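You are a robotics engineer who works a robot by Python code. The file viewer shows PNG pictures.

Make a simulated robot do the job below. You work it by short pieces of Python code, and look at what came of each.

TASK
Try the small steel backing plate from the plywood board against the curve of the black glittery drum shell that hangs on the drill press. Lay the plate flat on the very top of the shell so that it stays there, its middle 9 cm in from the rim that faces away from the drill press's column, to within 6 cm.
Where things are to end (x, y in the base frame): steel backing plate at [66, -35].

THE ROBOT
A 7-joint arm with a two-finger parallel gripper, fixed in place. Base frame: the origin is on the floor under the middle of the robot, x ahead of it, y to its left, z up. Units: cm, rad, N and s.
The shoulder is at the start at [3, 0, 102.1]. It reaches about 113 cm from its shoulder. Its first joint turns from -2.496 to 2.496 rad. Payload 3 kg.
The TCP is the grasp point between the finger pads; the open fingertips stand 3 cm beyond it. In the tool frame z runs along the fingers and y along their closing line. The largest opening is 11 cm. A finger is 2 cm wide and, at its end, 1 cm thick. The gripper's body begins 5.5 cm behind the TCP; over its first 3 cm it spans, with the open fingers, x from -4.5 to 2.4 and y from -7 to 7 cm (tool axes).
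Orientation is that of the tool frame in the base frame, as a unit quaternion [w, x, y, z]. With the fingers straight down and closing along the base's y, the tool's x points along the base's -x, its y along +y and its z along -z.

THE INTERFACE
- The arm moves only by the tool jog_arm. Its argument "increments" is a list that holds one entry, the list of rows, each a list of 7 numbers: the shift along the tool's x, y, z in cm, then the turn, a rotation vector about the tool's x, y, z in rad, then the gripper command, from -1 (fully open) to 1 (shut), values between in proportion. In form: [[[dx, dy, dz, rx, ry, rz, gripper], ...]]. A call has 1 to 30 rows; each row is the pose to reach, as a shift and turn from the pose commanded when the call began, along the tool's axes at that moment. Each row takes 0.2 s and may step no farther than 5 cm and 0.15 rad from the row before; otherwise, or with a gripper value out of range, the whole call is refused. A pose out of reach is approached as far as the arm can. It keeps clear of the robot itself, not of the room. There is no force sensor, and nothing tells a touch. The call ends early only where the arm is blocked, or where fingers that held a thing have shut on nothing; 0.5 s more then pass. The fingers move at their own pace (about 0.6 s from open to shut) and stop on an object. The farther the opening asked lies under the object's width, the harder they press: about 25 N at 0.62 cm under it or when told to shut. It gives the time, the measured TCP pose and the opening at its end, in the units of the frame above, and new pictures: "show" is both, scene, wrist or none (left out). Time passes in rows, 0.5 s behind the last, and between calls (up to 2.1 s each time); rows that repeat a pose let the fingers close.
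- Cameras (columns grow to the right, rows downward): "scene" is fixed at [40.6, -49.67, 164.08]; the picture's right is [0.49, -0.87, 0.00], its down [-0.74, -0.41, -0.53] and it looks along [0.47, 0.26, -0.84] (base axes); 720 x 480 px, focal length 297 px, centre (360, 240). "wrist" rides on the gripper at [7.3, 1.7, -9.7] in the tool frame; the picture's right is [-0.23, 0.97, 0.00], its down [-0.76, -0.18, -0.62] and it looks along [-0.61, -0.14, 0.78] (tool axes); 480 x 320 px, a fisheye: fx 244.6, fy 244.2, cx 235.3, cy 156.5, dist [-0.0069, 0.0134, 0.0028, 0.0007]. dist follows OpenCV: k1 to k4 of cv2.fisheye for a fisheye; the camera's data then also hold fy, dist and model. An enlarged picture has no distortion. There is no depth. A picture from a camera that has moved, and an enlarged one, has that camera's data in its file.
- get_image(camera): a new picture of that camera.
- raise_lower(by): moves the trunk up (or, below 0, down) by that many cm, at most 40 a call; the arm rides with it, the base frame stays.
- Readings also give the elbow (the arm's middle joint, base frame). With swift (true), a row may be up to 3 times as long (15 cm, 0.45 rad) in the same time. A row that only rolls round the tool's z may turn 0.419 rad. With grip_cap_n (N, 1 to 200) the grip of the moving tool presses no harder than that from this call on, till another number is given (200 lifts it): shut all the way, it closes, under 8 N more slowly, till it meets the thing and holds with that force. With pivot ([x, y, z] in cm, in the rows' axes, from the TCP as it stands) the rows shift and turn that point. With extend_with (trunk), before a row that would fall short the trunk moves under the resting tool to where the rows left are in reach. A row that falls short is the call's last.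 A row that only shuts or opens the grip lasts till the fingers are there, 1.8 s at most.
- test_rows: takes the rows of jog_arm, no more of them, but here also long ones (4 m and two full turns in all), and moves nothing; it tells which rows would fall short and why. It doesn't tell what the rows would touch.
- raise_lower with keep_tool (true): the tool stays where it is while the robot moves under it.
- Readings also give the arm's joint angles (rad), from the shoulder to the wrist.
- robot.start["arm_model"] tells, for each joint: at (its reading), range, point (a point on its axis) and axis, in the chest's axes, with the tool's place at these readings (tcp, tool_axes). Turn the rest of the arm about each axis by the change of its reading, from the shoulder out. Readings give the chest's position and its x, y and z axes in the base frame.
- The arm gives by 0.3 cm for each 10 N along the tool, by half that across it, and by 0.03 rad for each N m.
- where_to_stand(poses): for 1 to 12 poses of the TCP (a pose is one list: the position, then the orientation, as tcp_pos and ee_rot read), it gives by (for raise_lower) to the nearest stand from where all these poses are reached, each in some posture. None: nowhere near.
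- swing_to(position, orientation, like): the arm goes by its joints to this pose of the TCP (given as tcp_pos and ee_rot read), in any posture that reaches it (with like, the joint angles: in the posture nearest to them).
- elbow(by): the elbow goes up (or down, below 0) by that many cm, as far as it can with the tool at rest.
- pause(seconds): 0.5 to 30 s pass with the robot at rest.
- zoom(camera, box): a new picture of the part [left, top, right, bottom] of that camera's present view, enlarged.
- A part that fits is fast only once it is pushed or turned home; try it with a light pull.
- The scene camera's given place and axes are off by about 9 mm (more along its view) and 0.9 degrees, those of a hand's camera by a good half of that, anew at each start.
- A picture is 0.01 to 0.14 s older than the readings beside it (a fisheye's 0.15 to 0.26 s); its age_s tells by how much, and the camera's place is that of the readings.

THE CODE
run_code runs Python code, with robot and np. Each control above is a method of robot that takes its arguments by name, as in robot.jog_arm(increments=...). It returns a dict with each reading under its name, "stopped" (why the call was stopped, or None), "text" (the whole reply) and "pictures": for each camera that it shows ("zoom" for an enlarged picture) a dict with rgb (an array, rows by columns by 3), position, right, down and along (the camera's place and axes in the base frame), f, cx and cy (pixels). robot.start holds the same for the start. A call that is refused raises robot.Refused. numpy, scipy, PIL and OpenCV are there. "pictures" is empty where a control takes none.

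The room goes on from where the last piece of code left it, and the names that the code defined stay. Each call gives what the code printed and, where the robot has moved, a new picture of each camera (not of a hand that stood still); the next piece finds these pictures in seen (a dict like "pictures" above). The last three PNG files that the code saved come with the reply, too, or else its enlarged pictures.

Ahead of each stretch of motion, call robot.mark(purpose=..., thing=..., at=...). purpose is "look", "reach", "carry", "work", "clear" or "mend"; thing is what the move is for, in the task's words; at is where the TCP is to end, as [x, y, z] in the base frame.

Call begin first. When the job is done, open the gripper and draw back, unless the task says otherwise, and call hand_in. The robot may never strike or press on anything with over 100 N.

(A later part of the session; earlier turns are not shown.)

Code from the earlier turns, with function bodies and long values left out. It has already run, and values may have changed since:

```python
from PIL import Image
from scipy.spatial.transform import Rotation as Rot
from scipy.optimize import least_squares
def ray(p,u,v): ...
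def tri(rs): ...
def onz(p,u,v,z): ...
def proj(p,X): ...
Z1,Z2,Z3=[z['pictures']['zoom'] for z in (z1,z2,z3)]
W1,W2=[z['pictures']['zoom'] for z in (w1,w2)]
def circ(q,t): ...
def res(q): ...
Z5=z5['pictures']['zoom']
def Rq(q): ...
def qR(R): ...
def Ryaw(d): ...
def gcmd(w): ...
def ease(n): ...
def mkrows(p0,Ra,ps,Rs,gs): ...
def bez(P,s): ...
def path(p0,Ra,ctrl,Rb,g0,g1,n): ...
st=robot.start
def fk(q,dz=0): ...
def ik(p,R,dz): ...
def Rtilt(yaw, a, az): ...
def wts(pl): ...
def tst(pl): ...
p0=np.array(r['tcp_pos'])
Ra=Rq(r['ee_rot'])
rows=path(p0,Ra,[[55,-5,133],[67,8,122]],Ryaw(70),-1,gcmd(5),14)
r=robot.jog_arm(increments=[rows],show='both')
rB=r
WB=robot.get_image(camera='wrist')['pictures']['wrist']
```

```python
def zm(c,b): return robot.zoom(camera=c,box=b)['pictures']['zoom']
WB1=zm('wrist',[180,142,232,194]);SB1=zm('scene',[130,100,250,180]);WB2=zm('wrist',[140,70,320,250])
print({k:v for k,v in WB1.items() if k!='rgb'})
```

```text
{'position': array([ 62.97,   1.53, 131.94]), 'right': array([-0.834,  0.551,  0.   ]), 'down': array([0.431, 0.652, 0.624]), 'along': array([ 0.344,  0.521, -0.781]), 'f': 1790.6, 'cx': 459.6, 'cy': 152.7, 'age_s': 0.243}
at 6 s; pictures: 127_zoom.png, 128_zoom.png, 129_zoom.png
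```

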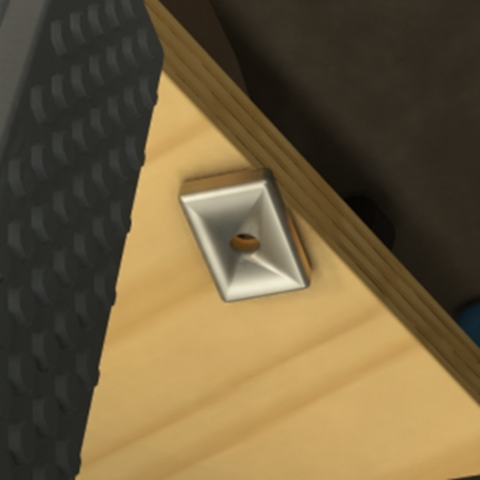

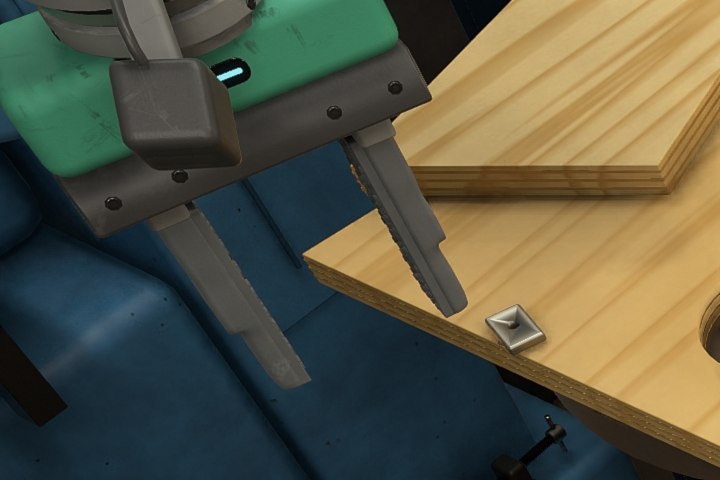

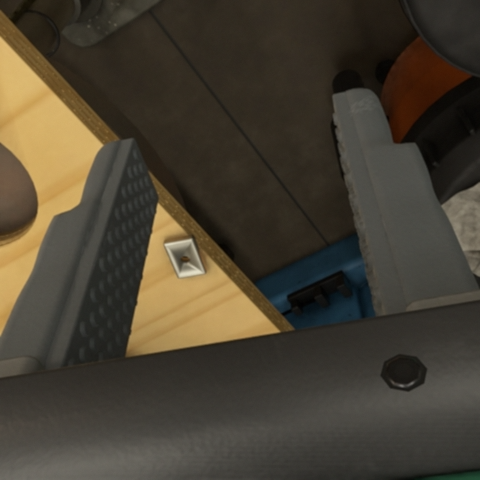

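```python
print(tri([ray(Z2,367,231),ray(WB1,245,243)]),tri([ray(W1,157,174),ray(WB1,245,243)]))
WB3=zm('wrist',[40,60,190,210]);WB4=zm('wrist',[70,195,150,275]);WB5=zm('wrist',[280,150,385,255])
for n,p in (('a',WB3),('b',WB4),('c',WB5)): Image.fromarray(p['rgb']).resize((960,960),Image.BICUBIC).save(n+'.png')
```

```text
(array([ 78.199,  18.01 , 106.347]), [0.57, 0.57]) (array([ 80.291,  19.395, 104.152]), [0.21, 0.21])
at 6 s; pictures: a.png, b.png, c.png
```

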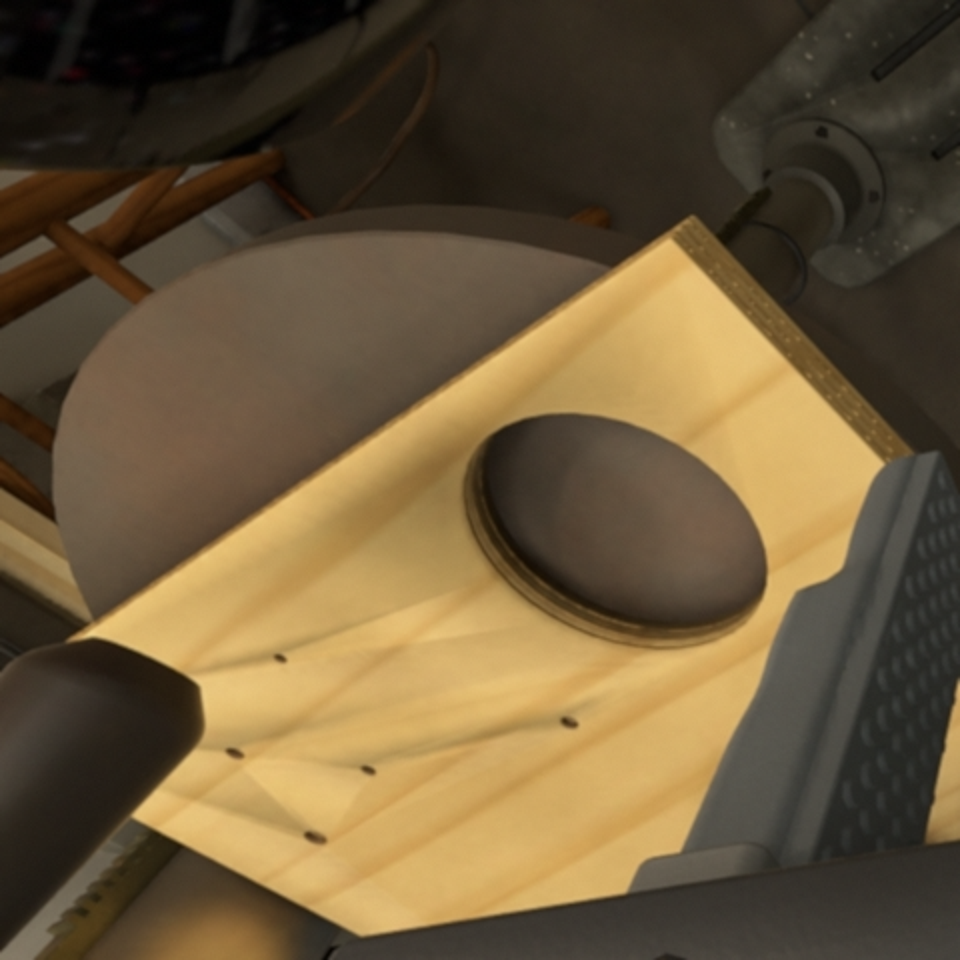

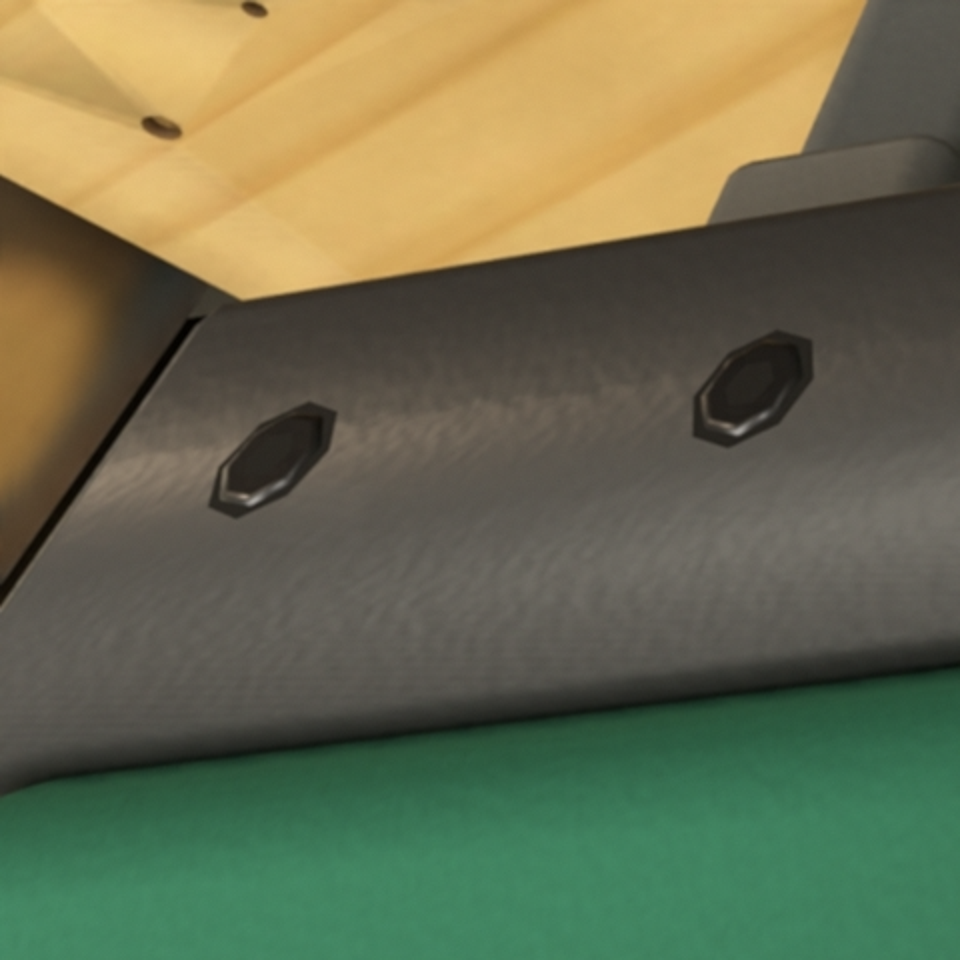

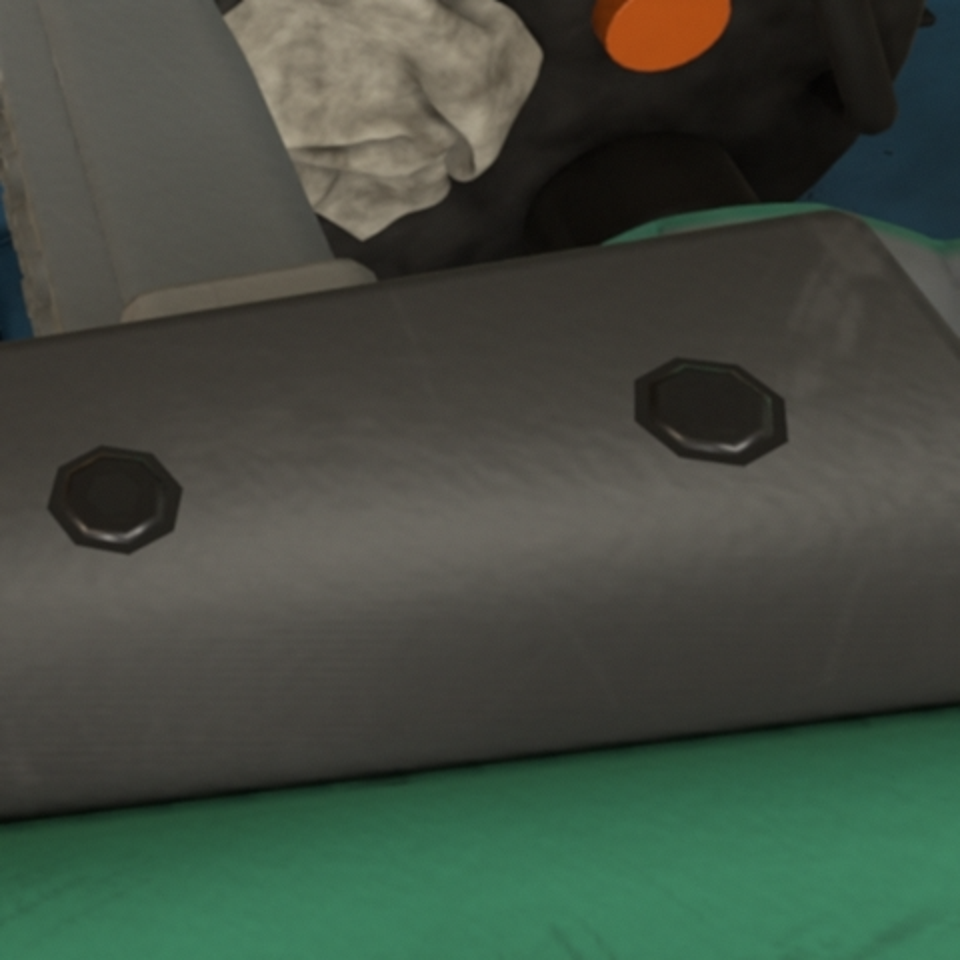

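```python
SB2=zm('scene',[220,105,340,185])
Image.fromarray(SB2['rgb']).resize((1440,960),Image.BICUBIC).save('a.png')
Image.fromarray(SB1['rgb']).resize((1440,960),Image.BICUBIC).save('b.png')
Image.fromarray(WB2['rgb']).resize((1440,1440),Image.BICUBIC).save('c.png')
```

```text
at 6 s; pictures: a.png, b.png, c.png
```

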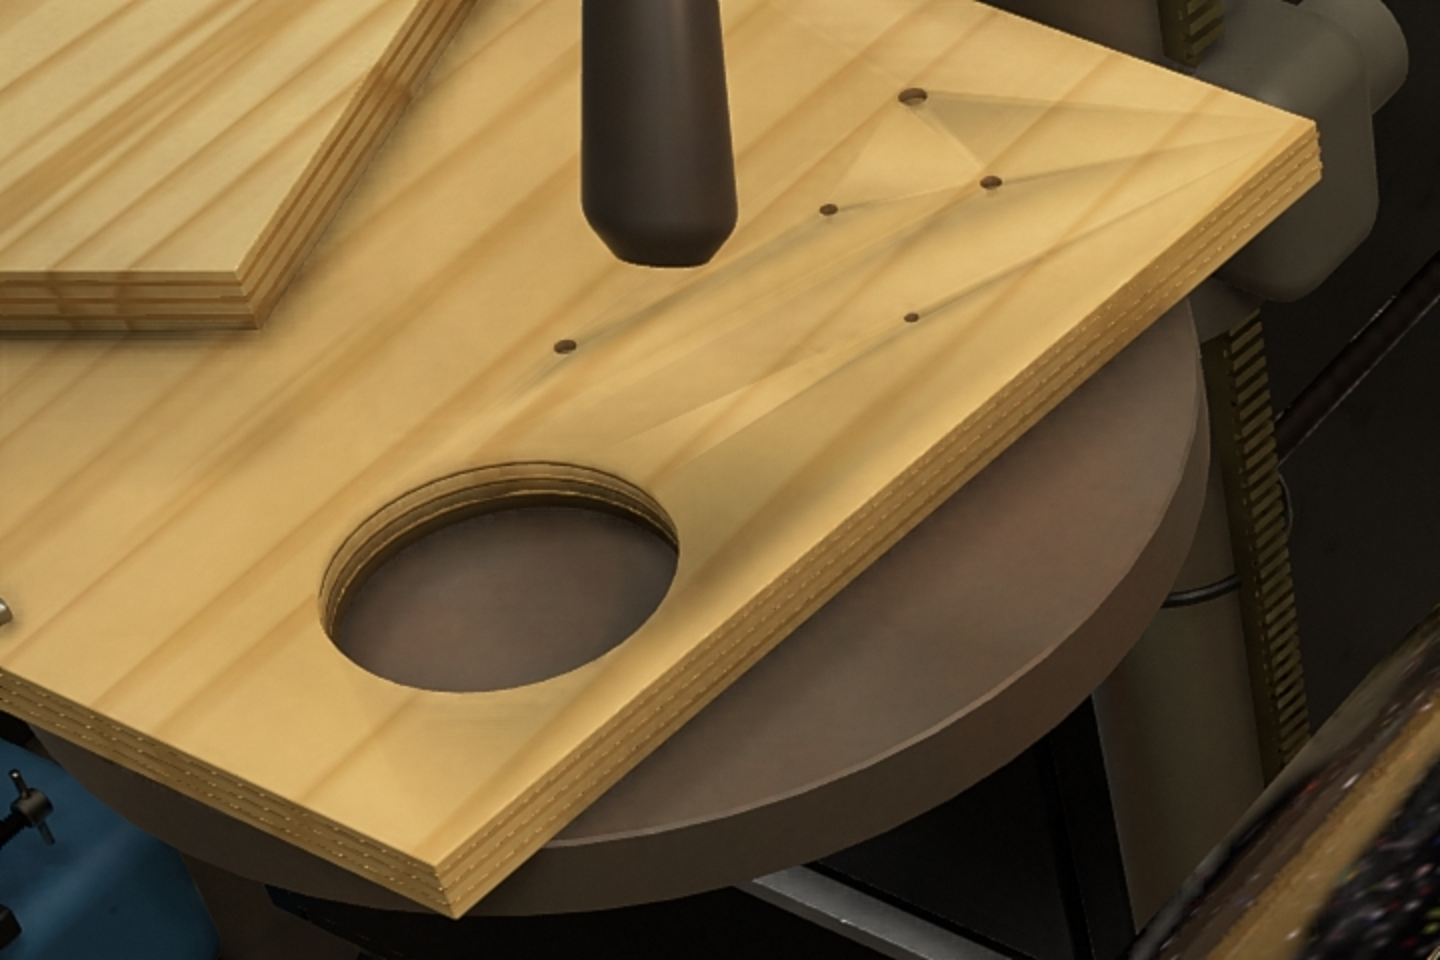

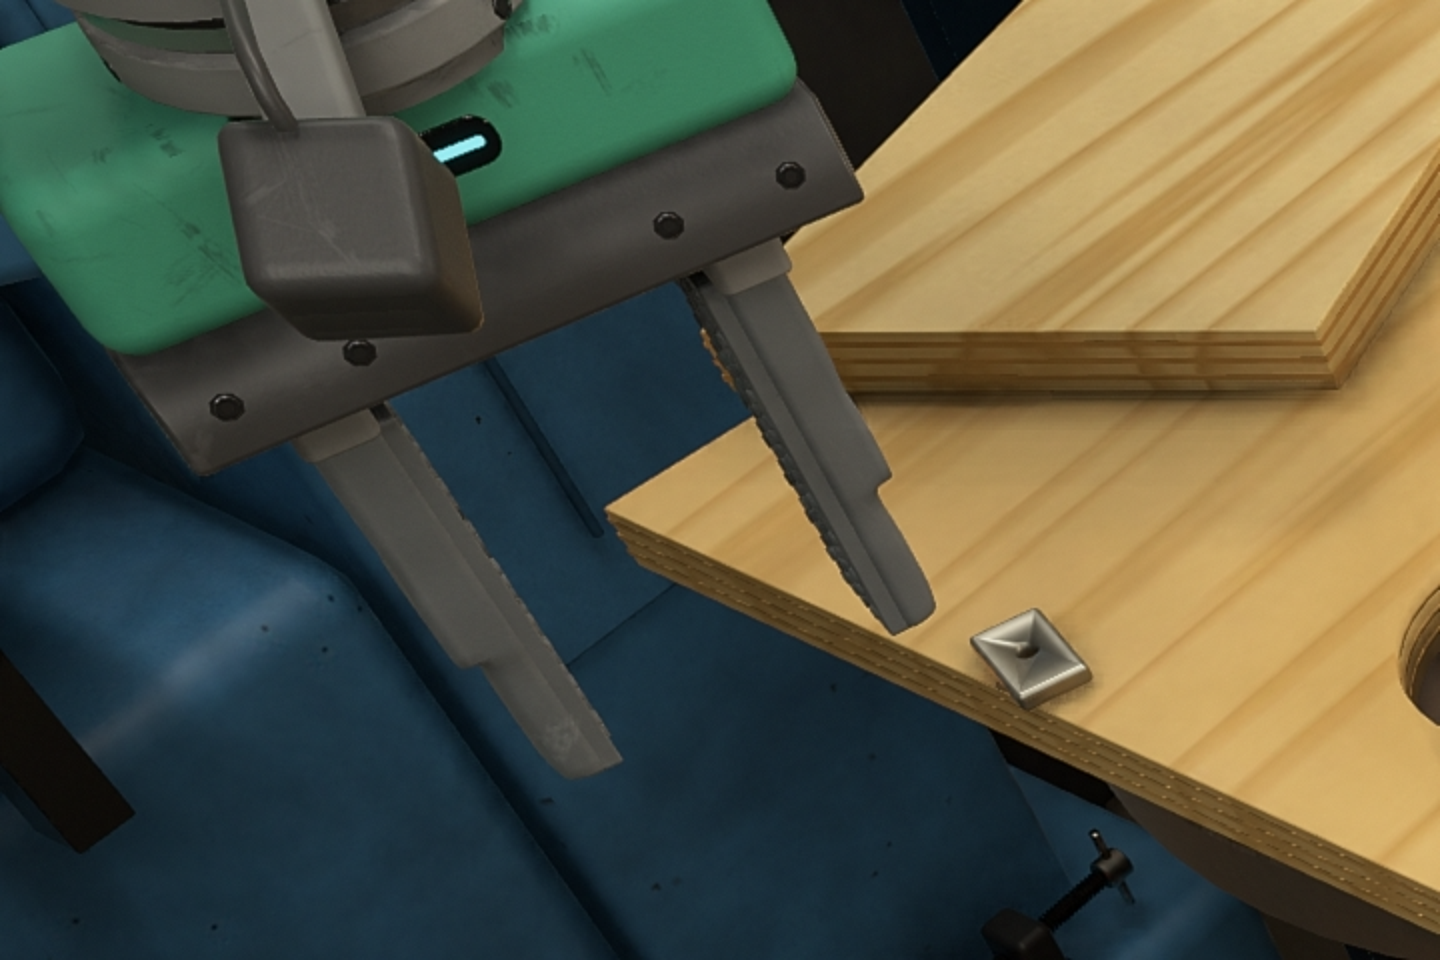

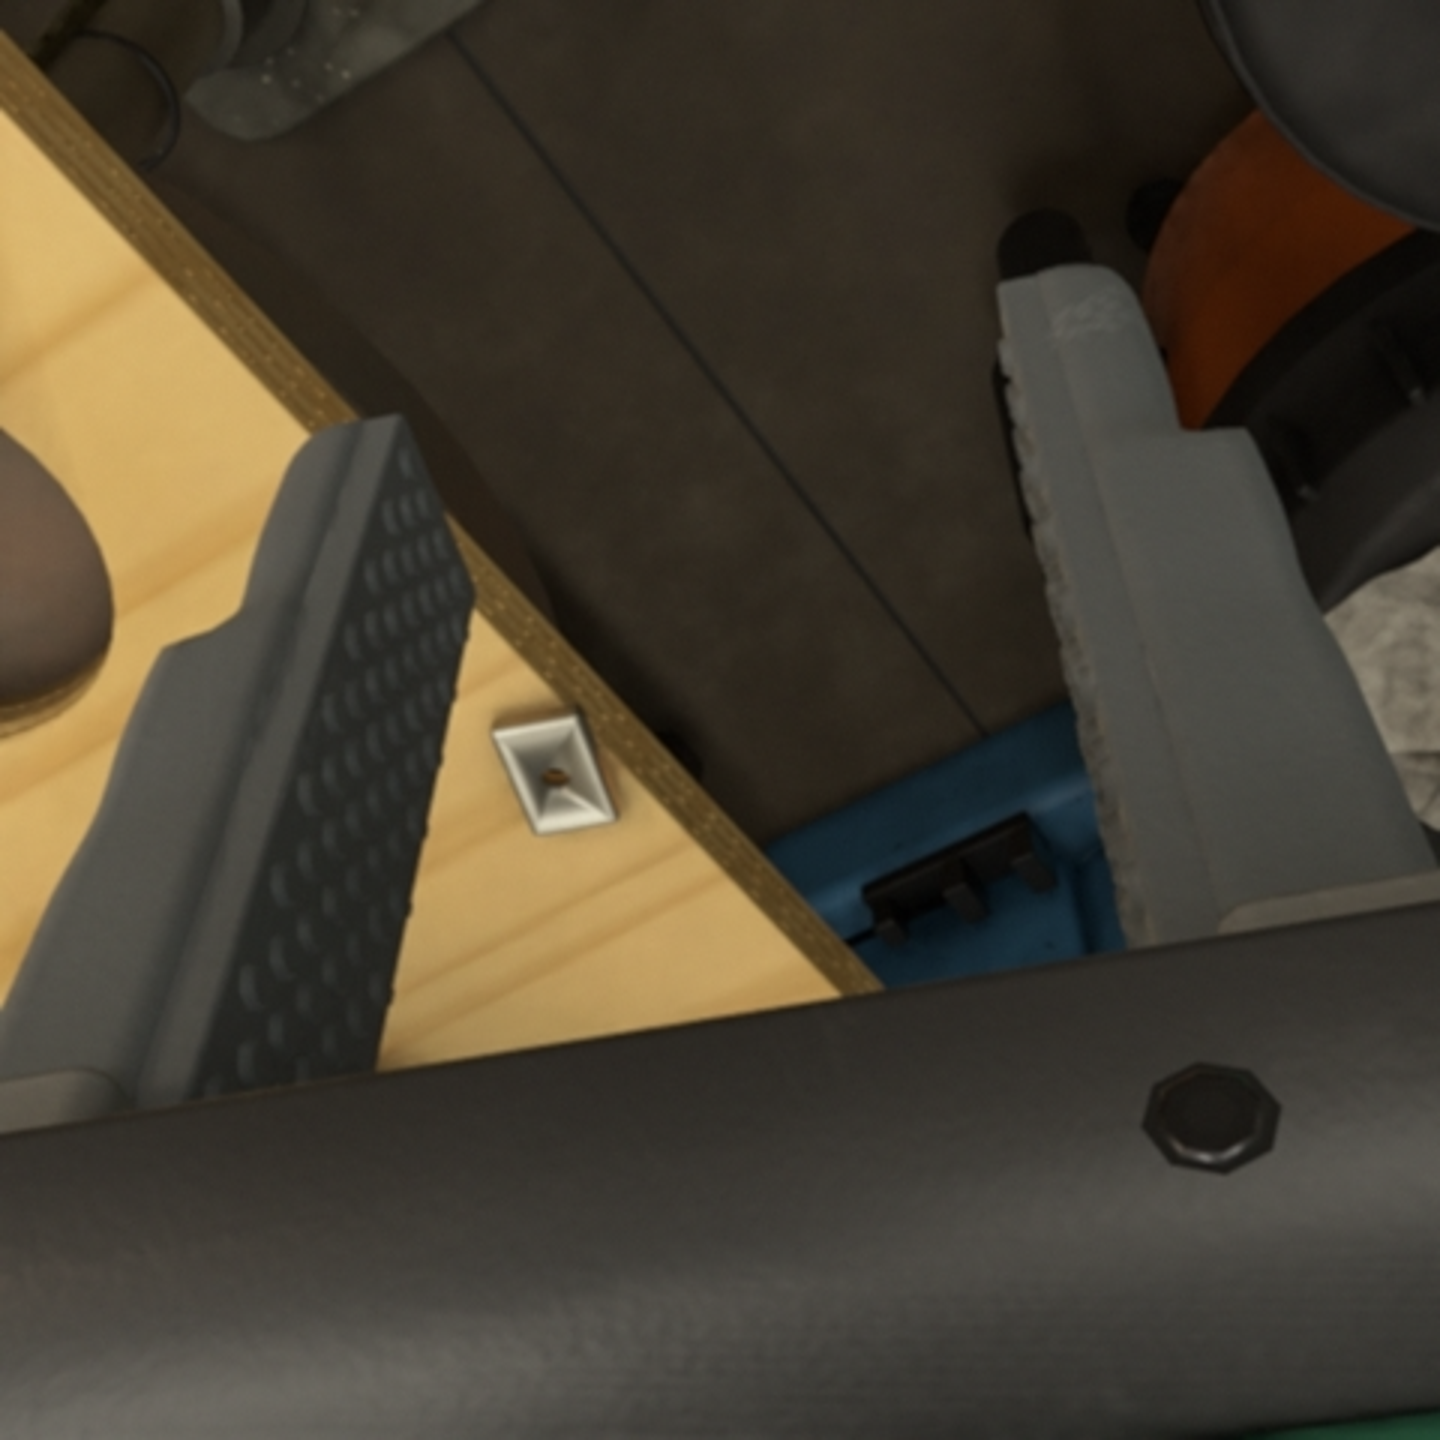

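```python
POSE={'0':st,'B':rB}
OBS=[]
def ob(name,cam,pose,P,u,v,k=1,sig=1.0): OBS.append((name,cam,pose,P,np.array([u/k,v/k]),sig))
ob('plate','s',None,Z2,367,231,1,1.5);ob('plate','w','0',W1,157,174,1,1);ob('plate','w','B',WB1,245,243)
ob('b_c1','s',None,SB1,605,511,2);ob('b_c1','w','0',W1,335,129)
ob('u_c1','s',None,Z1,75,191);ob('u_c1','w','0',W1,337,185)
ob('b_c2','s',None,SB2,438,867,2);ob('b_c2','w','B',WB3,672,238,2)
for n,a,b in (('b_h1',(565,346),(569,722)),('b_h2',(828,209),(368,770)),('b_h3',(912,96),(315,837)),('b_h4',(991,182.5),(235,753)),('b_h5',(911,317),(280,658))):
    ob(n,'s',None,SB2,*a,2,.7);ob(n,'w','B',WB3,*b,2,.7)
for n,a,P,b in (('B-b',(790,175),WB4,(273,460)),('B-a',(668,225),WB4,(753,389)),('B+a',(359,352),WB5,(115,499)),('B+b',(226,407),WB5,(711,411))):
    ob(n,'s','B',SB1,*a,2,.7);ob(n,'w','B',P,*b,2,1)
ob('T-n','s','B',SB1,895,635,2,1.5);ob('T+n','s','B',SB1,622,761,2,1.5)
ob('T-n','w','B',WB2,402,414,3,1.5);ob('T+n','w','B',WB2,998,284,3,1.5);ob('T-f','w','B',WB2,476,590,3,3)
def unpack(x,names,poses):
    d=dict(sp=x[0:3],sr=x[3:6],wp=x[6:9],wr=x[9:12],bolt=x[12:16],tip=x[16:19],zb=x[19]);i=20
    d['pose']={}
    for k in poses: d['pose'][k]=x[i:i+6];i+=6
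    d['pt']={}
    for k in names: d['pt'][k]=x[i:i+3];i+=3
    return d
def tpose(d,k):
    r=POSE[k];e=d['pose'].get(k,np.zeros(6));return np.array(r['tcp_pos'])+e[:3],Rot.from_rotvec(e[3:])*Rq(r['ee_rot'])
def fixcam(d,cam,k,P):
    Q=dict(P)
    if cam=='s':
        D=Rot.from_rotvec(d['sr']);Q['position']=P['position']+d['sp']
    else:
        r=POSE[k];p,R=tpose(d,k);Rm=Rq(r['ee_rot'])
        Q['position']=p+R.apply(Rm.inv().apply(P['position']-np.array(r['tcp_pos']))+d['wp']);D=R*Rot.from_rotvec(d['wr'])*Rm.inv()
    for a in ('right','down','along'): Q[a]=D.apply(np.array(P[a]))
    return Q
def point(d,n,k):
    if n[0]=='B':
        b=d['bolt'];t=[b[0],(1 if n[1]=='+' else -1)*(b[2] if n[2]=='a' else b[3]),b[1]]
    elif n[0]=='T':
        b=d['tip'];t=[b[0]*(1 if n[2]=='n' else -1),(1 if n[1]=='+' else -1)*(POSE[k]['opening']/2+b[1]),b[2]]
    else: return d['pt'][n]
    p,R=tpose(d,k);return p+R.apply(t)
def BA(verbose=True,extra=None):
    names=sorted({o[0] for o in OBS if o[0][0] not in 'BT'});poses=list(POSE)
    x0=np.r_[np.zeros(12),2.2,-6.5,2.8,5,1,0,3,106,np.zeros(6*len(poses)),np.concatenate([tri([ray(o[3],*o[4]) for o in OBS if o[0]==n])[0] for n in names])]
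    def f(x):
        d=unpack(x,names,poses);out=[];cache={}
        for n,cam,k,P,uv,s in OBS:
            key=(id(P),cam,k)
            if key not in cache: cache[key]=fixcam(d,cam,k,P)
            out.append((proj(cache[key],point(d,n,k))[0]-uv)/s)
        out+=[d['sp']/.7,d['sr']/.011,d['wp']/.35,d['wr']/.006,(d['tip']-[1,0,3])/[.15,.06,.04]]
        for k in poses: out+=[d['pose'][k][:3]/.05,d['pose'][k][3:]/.002]
        for n in names:
            if n.startswith('b_'): out.append([(d['pt'][n][2]-d['zb'])/.03])
        if extra: out+=extra(d)
        return np.concatenate(out)
    s=least_squares(f,x0,x_scale='jac');d=unpack(s.x,names,poses);e=unpack(np.sqrt(np.diag(np.linalg.inv(s.jac.T@s.jac))),names,poses)
    if verbose:
        print('chi2',2*s.cost,'dof',len(s.fun)-len(x0))
        for k in ('sp','sr','wp','wr','bolt','tip','zb'): print(k,d[k],e[k])
        for k in poses: print('pose',k,d['pose'][k])
        for n in names: print(n,d['pt'][n],e['pt'][n])
        print([(o[0],o[1],o[2],s.fun[2*i:2*i+2].round(1).tolist()) for i,o in enumerate(OBS) if np.abs(s.fun[2*i:2*i+2]).max()>1.5])
    return d
for k,P in (('0',W1),('B',WB1)):
    Rm=Rq(POSE[k]['ee_rot']);print(Rm.inv().apply(P['position']-np.array(POSE[k]['tcp_pos'])),Rm.inv().apply(np.array(P['along'])),Rm.inv().apply(np.array(P['right'])))
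D=BA()
```

```text
[ 7.316  1.625 -9.705] [-0.608 -0.141  0.781] [-0.229  0.974 -0.002]
[ 7.375  1.528 -9.776] [-0.607 -0.144  0.782] [-0.229  0.973  0.002]
chi2 17.448700433489954 dof 39
sp [ 0.351 -0.062 -0.447] [0.293 0.396 0.407]
sr [ 0.011 -0.007  0.005] [0.003 0.002 0.003]
wp [ 0.061  0.582 -0.372] [0.081 0.026 0.11 ]
wr [-0.007  0.004  0.001] [0.001 0.003 0.002]
bolt [ 2.201 -6.237  2.495  4.549] [0.07  0.09  0.02  0.036]
tip [0.939 0.061 3.003] [0.045 0.026 0.04 ]
zb 106.98480902741588 0.1602646022067052
pose 0 [ 0.008 -0.003 -0.001 -0.    -0.    -0.001]
pose B [-0.01   0.003  0.003 -0.     0.002  0.   ]
b_c1 [ 76.527  30.955 106.981] [0.163 0.236 0.163]
b_c2 [ 76.561   2.417 106.97 ] [0.118 0.097 0.159]
b_h1 [ 91.917  11.33  106.991] [0.233 0.13  0.163]
b_h2 [ 99.495   8.945 106.99 ] [0.291 0.135 0.163]
b_h3 [104.408   9.908 106.985] [0.331 0.147 0.163]
b_h4 [102.435   5.96  106.981] [0.312 0.136 0.162]
b_h5 [ 97.023   4.501 106.994] [0.268 0.125 0.161]
plate [ 77.425  17.578 107.598] [0.159 0.176 0.207]
u_c1 [ 81.666  32.178 108.226] [0.305 0.431 0.327]
[]
at 6 s; pictures: none, as the robot has not moved
```

```python
g=robot.get_image(camera='wrist');print({k:v for k,v in g.items() if k!='pictures'});print(g['pictures']['wrist']['position'],rB['pictures']['wrist']['position'],WB['position'],WB3['position'])
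Q=fixcam(D,'w','B',WB1)
C=np.array([onz(Q,u,v,107.6) for u,v in [(179,196),(270,178),(311,288),(223,304)]])
print(C,C.mean(0))
for i in range(4):
    d=C[(i+1)%4]-C[i];print(np.linalg.norm(d),np.degrees(np.arctan2(d[1],d[0])))
print('knob',tri([ray(fixcam(D,'s',None,SB2),330,125),ray(fixcam(D,'w','B',WB3),65,345)]))
Q=fixcam(D,'s',None,Z5)
for n,uv in dict(chuck=(313,287),clamp=(205,195),head=(240,90),headl=(165,65)).items():
    o,d=ray(Q,*uv);print(n,[o+d*(y-o[1])/d[1] for y in (3,8,13)])
zm('scene',[60,0,330,180]);
```

```text
{'stopped': None, 'text': 'taken', 'taken': ''}
[ 62.97   1.53 131.94] [ 62.97   1.53 131.94] [ 62.97   1.53 131.94] [ 62.97   1.53 131.94]
[[ 77.71   16.037 107.6  ]
 [ 76.109  16.613 107.6  ]
 [ 77.078  19.146 107.6  ]
 [ 78.691  18.551 107.6  ]] [ 77.397  17.587 107.6  ]
1.7015145799150244 160.20556604076964
2.711721284630805 69.08524263328682
1.7196060995529492 -20.245537628978333
2.698599864588109 -111.30328895278497
knob (array([ 87.62 ,   2.171, 116.032]), [0.26, 0.26])
chuck [array([ 84.803,   3.   , 125.103]), array([ 88.961,   8.   , 121.45 ]), array([ 93.118,  13.   , 117.796])]
clamp [array([ 78.72,   3.  , 134.46]), array([ 82.301,   8.   , 131.694]), array([ 85.883,  13.   , 128.928])]
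head [array([ 84.047,   3.   , 138.47 ]), array([ 88.134,   8.   , 136.084]), array([ 92.22 ,  13.   , 133.698])]
headl [array([ 79.42 ,   3.   , 141.352]), array([ 83.068,   8.   , 139.24 ]), array([ 86.716,  13.   , 137.127])]
at 6 s; pictures: 135_zoom.png
```

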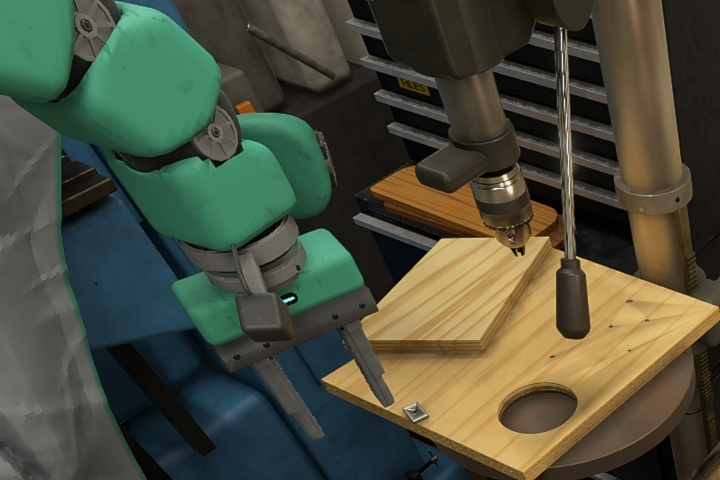

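```python
Qs=fixcam(D,'s',None,SB2);Qw=fixcam(D,'w','B',WB3)
pts=np.array([onz(Qs,u/2,v/2,105.3) for u,v in [(600,842),(800,800),(1000,690),(1150,530),(1198,400)]]+[onz(Qw,u/2,v/2,105.3) for u,v in [(600,262),(400,230),(200,268),(80,380),(53,490),(85,605)]])
s=least_squares(lambda c:np.hypot(pts[:,0]-c[0],pts[:,1]-c[1])-c[2],[92,8,15]);print('table',s.x,s.fun)
print('collar',tri([ray(fixcam(D,'s',None,Z5),465,205),ray(fixcam(D,'w','B',WB),42,245)]))
print('foot',tri([ray(Qw,400,100),(np.array([111,10,0.]),np.array([0,0,1.]))]),[onz(Qw,402,100,z) for z in (5,10,15,20)])
zm('wrist',[0,120,200,320]);
```

```text
table [91.731 11.341 15.52 ] [-0.014  0.241  0.047 -0.018  0.069 -0.074 -0.067 -0.069 -0.118 -0.005
  0.006]
collar (array([113.359,  10.736, 115.696]), [0.74, 0.74])
foot (array([111.02 ,   9.879,  20.03 ]), [0.12, 0.12]) [array([117.16 ,  11.098,   5.   ]), array([115.01 ,  10.728,  10.   ]), array([112.86 ,  10.358,  15.   ]), array([110.71 ,   9.988,  20.   ])]
at 6 s; pictures: 136_zoom.png
```

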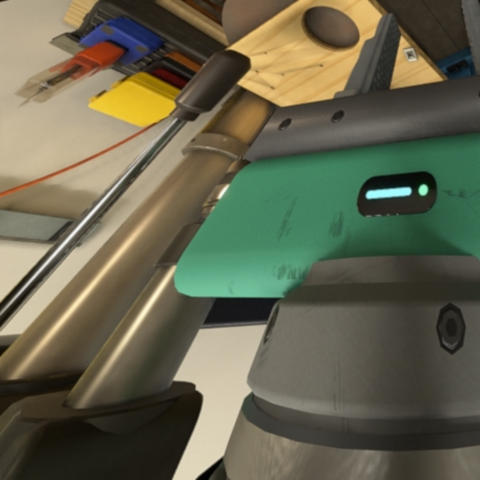

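```python
p0=np.array([66.98,7.95,122.1]);Ra=Rq(rB['ee_rot'])
rows=path(p0,Ra,[[76,16.3,118],[77.4,17.58,112.2]],Ryaw(69.3),gcmd(5),gcmd(3.6),10)
robot.mark(purpose='reach',thing='steel backing plate',at=[77.4,17.58,112.2])
r=robot.jog_arm(increments=[rows],show='both');print(r['text']);rC=r;POSE['C']=r
WC1=zm('wrist',[180,60,290,170]);SC1=zm('scene',[170,115,260,175]);WC2=zm('wrist',[30,20,190,180])
Image.fromarray(WC1['rgb']).resize((960,960),Image.BICUBIC).save('a.png')
Image.fromarray(SC1['rgb']).resize((1440,960),Image.BICUBIC).save('b.png')
Image.fromarray(WC2['rgb']).resize((960,960),Image.BICUBIC).save('c.png')
print(proj(fixcam(D,'w','C',WC1),D['pt']['plate'])*2)
Rm=Rq(r['ee_rot']);print(Rm.inv().apply(WC1['position']-np.array(r['tcp_pos'])))
```

```text
time_s: 8.2
tcp_pos: [77.38, 17.4, 112.43]
ee_rot: [0.001, -0.571, 0.821, -0.002]
opening: 3.77
joint angles: [-0.229, 0.517, -0.002, -0.096, -0.003, 0.656, -0.983]
elbow: [54.02, 11.88, 134.51]
joints allow a turn about the tool's z of: [0.698, -0.698]
trunk travel left (down, up): [-48.7, 0.3]
chest position: [0.05, -0.14, 119.11]
chest axes: [[1.0, 0.0, -0.0008], [0.0, 1.0, -0.0001], [0.0008, 0.0001, 1.0]]
[[423.073 485.652]]
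[ 7.261  1.628 -9.573]
at 8 s; pictures: scene, wrist, a.png, b.png, c.png
```

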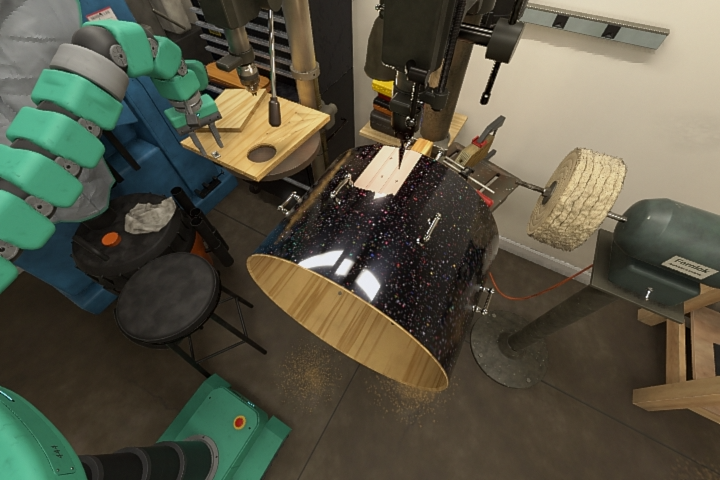

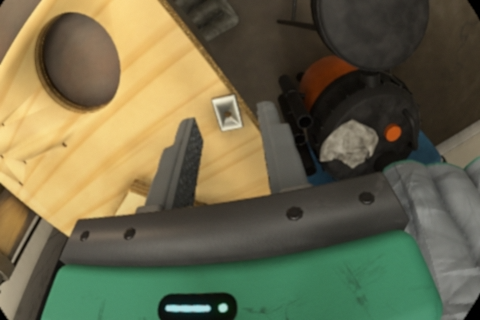

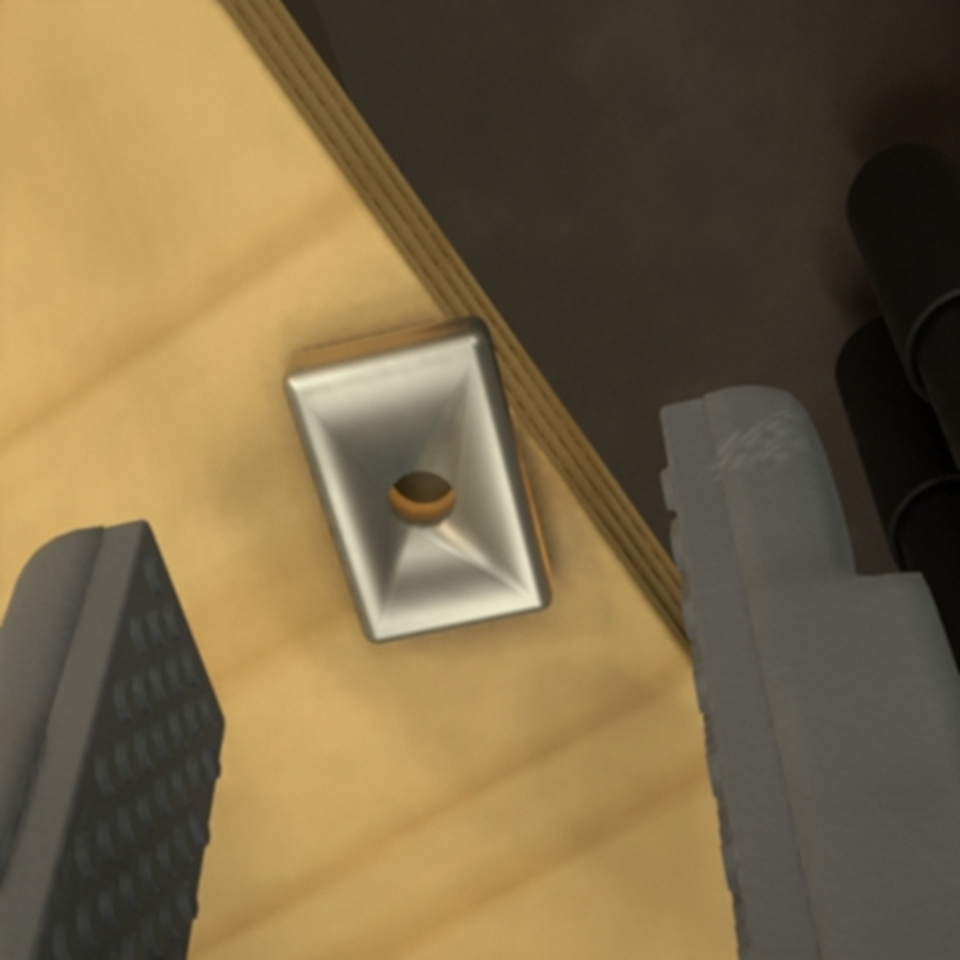

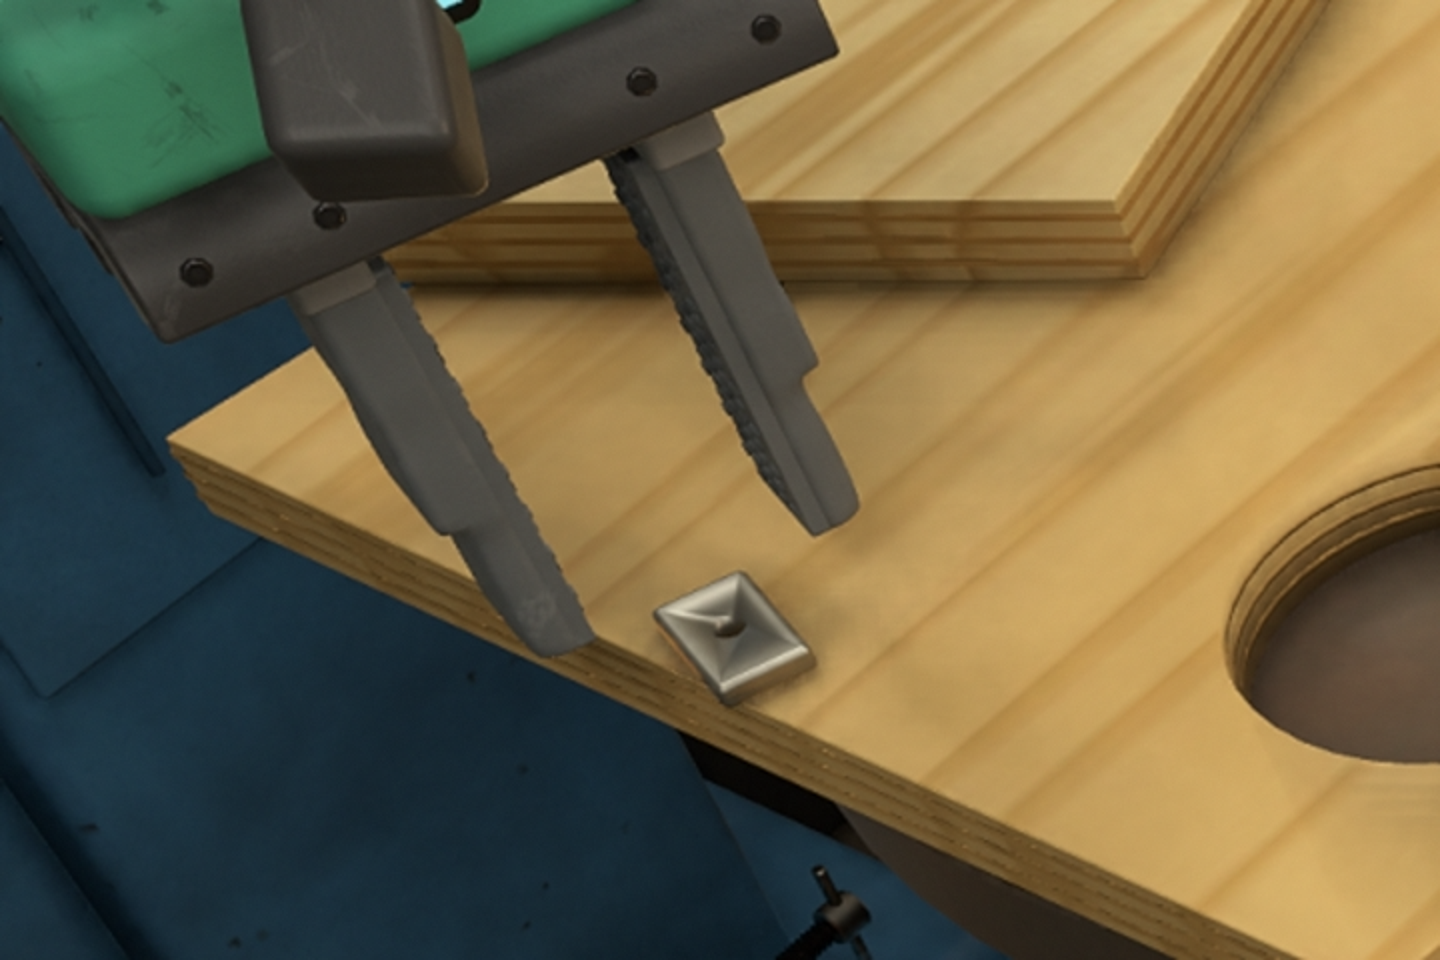

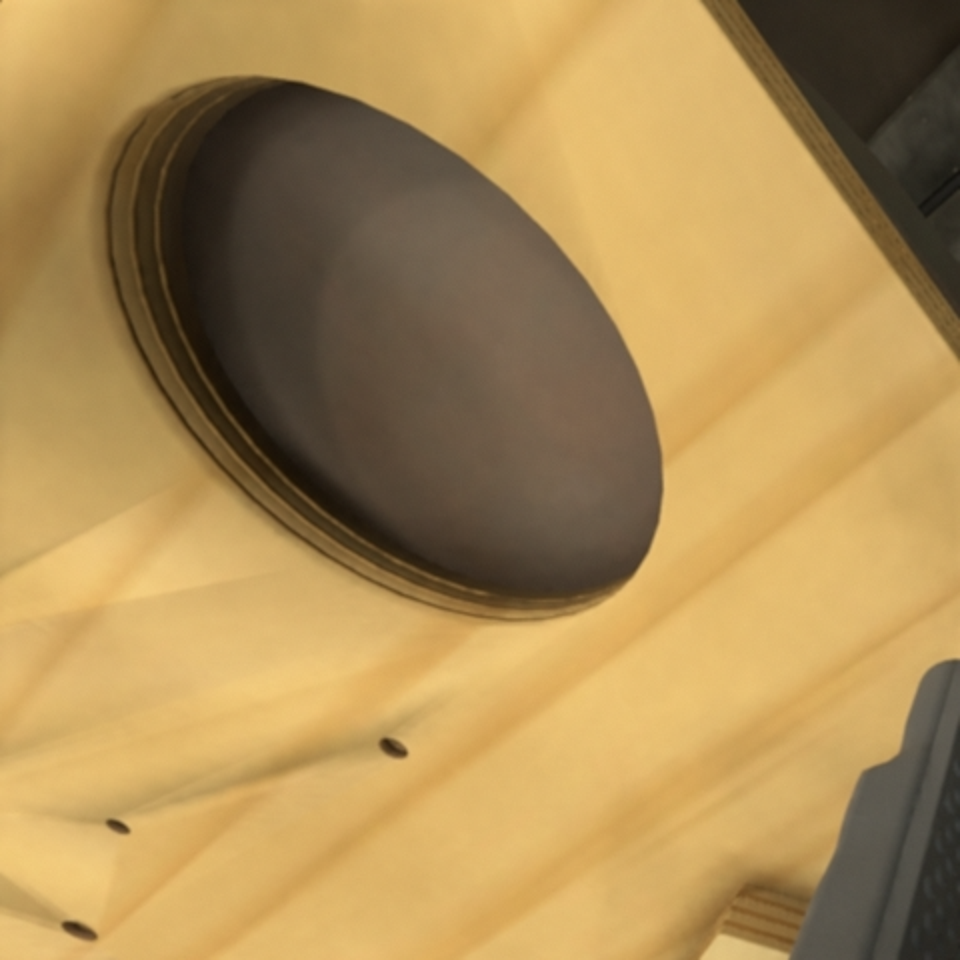

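```python
CA=np.array([-0.6075,-0.1425,0.7814]);CA/=np.linalg.norm(CA);CR=np.array([-0.2283,0.9736,0]);CR-=CA*(CA@CR);CR/=np.linalg.norm(CR);CD=np.cross(CA,CR)
def fixcam(d,cam,k,P):
    Q=dict(P)
    if cam=='s':
        Dd=Rot.from_rotvec(d['sr']);Q['position']=P['position']+d['sp']
        for a in ('right','down','along'): Q[a]=Dd.apply(np.array(P[a]))
    else:
        p,R=tpose(d,k);Q['position']=p+R.apply(np.array([7.3,1.66,-9.7])+d['wp']);Dd=R*Rot.from_rotvec(d['wr'])
        Q['right'],Q['down'],Q['along']=Dd.apply([CR,CD,CA])
    return Q
ob('plate','w','C',WC1,422,498,2,.7)
for n,b in (('b_h1',(393,747)),('b_h2',(118,826)),('b_h3',(79,930))): ob(n,'w','C',WC2,*b,2,.7)
for n,a in (('B-b',(765,28)),('B-a',(641,81)),('B+a',(329,215)),('B+b',(196,272))): ob(n,'s','C',SC1,*a,2,.7)
ob('T-n','s','C',SC1,814,537,2,1.5);ob('T+n','s','C',SC1,596,640,2,1.5)
ob('T-n','w','C',WC1,147,519,2,1.5);ob('T+n','w','C',WC1,660,407,2,1.5);ob('T-f','w','C',WC1,226,722,2,2)
ob('b_c1','s',None,SC1,165,438,2)
import inspect
def BA(verbose=True,extra=None):
    names=sorted({o[0] for o in OBS if o[0][0] not in 'BT'});poses=list(POSE)
    x0=np.r_[np.zeros(12),2.2,-6.5,2.8,5,1,0,3,106,np.zeros(6*len(poses)),np.concatenate([tri([ray(o[3],*o[4]) for o in OBS if o[0]==n])[0] for n in names])]
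    def f(x):
        d=unpack(x,names,poses);out=[];cache={}
        for n,cam,k,P,uv,s in OBS:
            key=(id(P),cam,k)
            if key not in cache: cache[key]=fixcam(d,cam,k,P)
            out.append((proj(cache[key],point(d,n,k))[0]-uv)/s)
        out+=[d['sp']/.7,d['sr']/.011,d['wp']/.35,d['wr']/.006,(d['tip']-[1,0,3])/[.15,.06,.04]]
        for k in poses: out+=[d['pose'][k][:3]/.08,d['pose'][k][3:]/.0025]
        for n in names:
            if n.startswith('b_'): out.append([(d['pt'][n][2]-d['zb'])/.03])
        if extra: out+=extra(d)
        return np.concatenate(out)
    s=least_squares(f,x0,x_scale='jac');d=unpack(s.x,names,poses);e=unpack(np.sqrt(np.diag(np.linalg.inv(s.jac.T@s.jac))),names,poses)
    if verbose:
        print('chi2',2*s.cost,'dof',len(s.fun)-len(x0))
        for k in ('sp','sr','wp','wr','bolt','tip','zb'): print(k,d[k],e[k])
        for k in poses: print('pose',k,d['pose'][k])
        for n in names: print(n,d['pt'][n],e['pt'][n])
        print([(o[0],o[1],o[2],s.fun[2*i:2*i+2].round(1).tolist()) for i,o in enumerate(OBS) if np.abs(s.fun[2*i:2*i+2]).max()>1.5])
    return d
D=BA()
p,R=tpose(D,'C');print('plate in tool',R.inv().apply(D['pt']['plate']-p),'tip gap',p[2]-D['tip'][2]-D['zb'])
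Q=fixcam(D,'w','C',WC1)
C=R.inv().apply(np.array([onz(Q,u/2,v/2,D['pt']['plate'][2]) for u,v in [(283,377),(486,331),(551,606),(369,645)]])-p);print(C)
```

```text
chi2 27.248548980392528 dof 67
sp [ 0.233 -0.429 -0.128] [0.262 0.324 0.347]
sr [ 0.01  -0.007  0.005] [0.003 0.002 0.003]
wp [ 0.255  0.46  -0.547] [0.06  0.021 0.087]
wr [-0.006  0.002  0.002] [0.001 0.003 0.002]
bolt [ 2.279 -6.332  2.508  4.573] [0.047 0.071 0.015 0.026]
tip [0.958 0.08  3.007] [0.019 0.016 0.04 ]
zb 106.92335246668833 0.10456509346589571
pose 0 [ 0.018  0.012  0.019  0.001 -0.001 -0.001]
pose B [ 0.066 -0.004  0.007 -0.002  0.003  0.   ]
pose C [-0.087 -0.002 -0.024  0.001 -0.001 -0.001]
b_c1 [ 76.703  31.102 106.921] [0.115 0.166 0.108]
b_c2 [ 76.714   2.36  106.91 ] [0.079 0.087 0.106]
b_h1 [ 92.165  11.337 106.927] [0.131 0.086 0.105]
b_h2 [ 99.819   8.952 106.924] [0.169 0.098 0.106]
b_h3 [104.777   9.926 106.923] [0.197 0.106 0.109]
b_h4 [102.782   5.94  106.923] [0.187 0.108 0.108]
b_h5 [ 97.328   4.468 106.935] [0.159 0.101 0.107]
plate [ 77.61   17.65  107.511] [0.077 0.083 0.113]
u_c1 [ 81.855  32.319 108.166] [0.263 0.385 0.292]
[]
plate in tool [-0.343 -0.187  4.896] tip gap 2.475898398924514
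[[ 1.003 -1.026  4.899]
 [ 1.008  0.686  4.891]
 [-1.648  0.655  4.893]
 [-1.671 -1.028  4.901]]
at 8 s; pictures: none, as the robot has not moved
```

```python
g0=gcmd(3.6)
rows=[[-0.33*min(1,1.4*s),-0.18*min(1,1.4*s),2.38*s,0,0,0.004*s,g0] for s in map(float,ease(5))]
rows.append(rows[-1][:6]+[1.0])
robot.mark(purpose='reach',thing='steel backing plate',at=[77.65,17.65,110.05])
r=robot.jog_arm(increments=[rows],show='both');print(r['text']);rD=r;POSE['D']=r
WD1=zm('wrist',[180,70,290,180]);SD1=zm('scene',[170,115,260,175])
Image.fromarray(WD1['rgb']).resize((960,960),Image.BICUBIC).save('a.png')
Image.fromarray(SD1['rgb']).resize((1440,960),Image.BICUBIC).save('b.png')
```

```text
time_s: 11.1
tcp_pos: [77.59, 17.85, 110.06]
ee_rot: [0.0, -0.567, 0.824, -0.002]
opening: 1.67
joint angles: [-0.239, 0.538, 0.002, -0.11, -0.003, 0.654, -0.972]
elbow: [54.07, 12.6, 132.23]
joints allow a turn about the tool's z of: [3.84, -1.92]
trunk travel left (down, up): [-48.7, 0.3]
chest position: [0.01, 0.0, 119.46]
chest axes: [[1.0, 0.0, -0.0007], [0.0, 1.0, 0.0], [0.0007, 0.0, 1.0]]
at 11 s; pictures: scene, wrist, a.png, b.png
```

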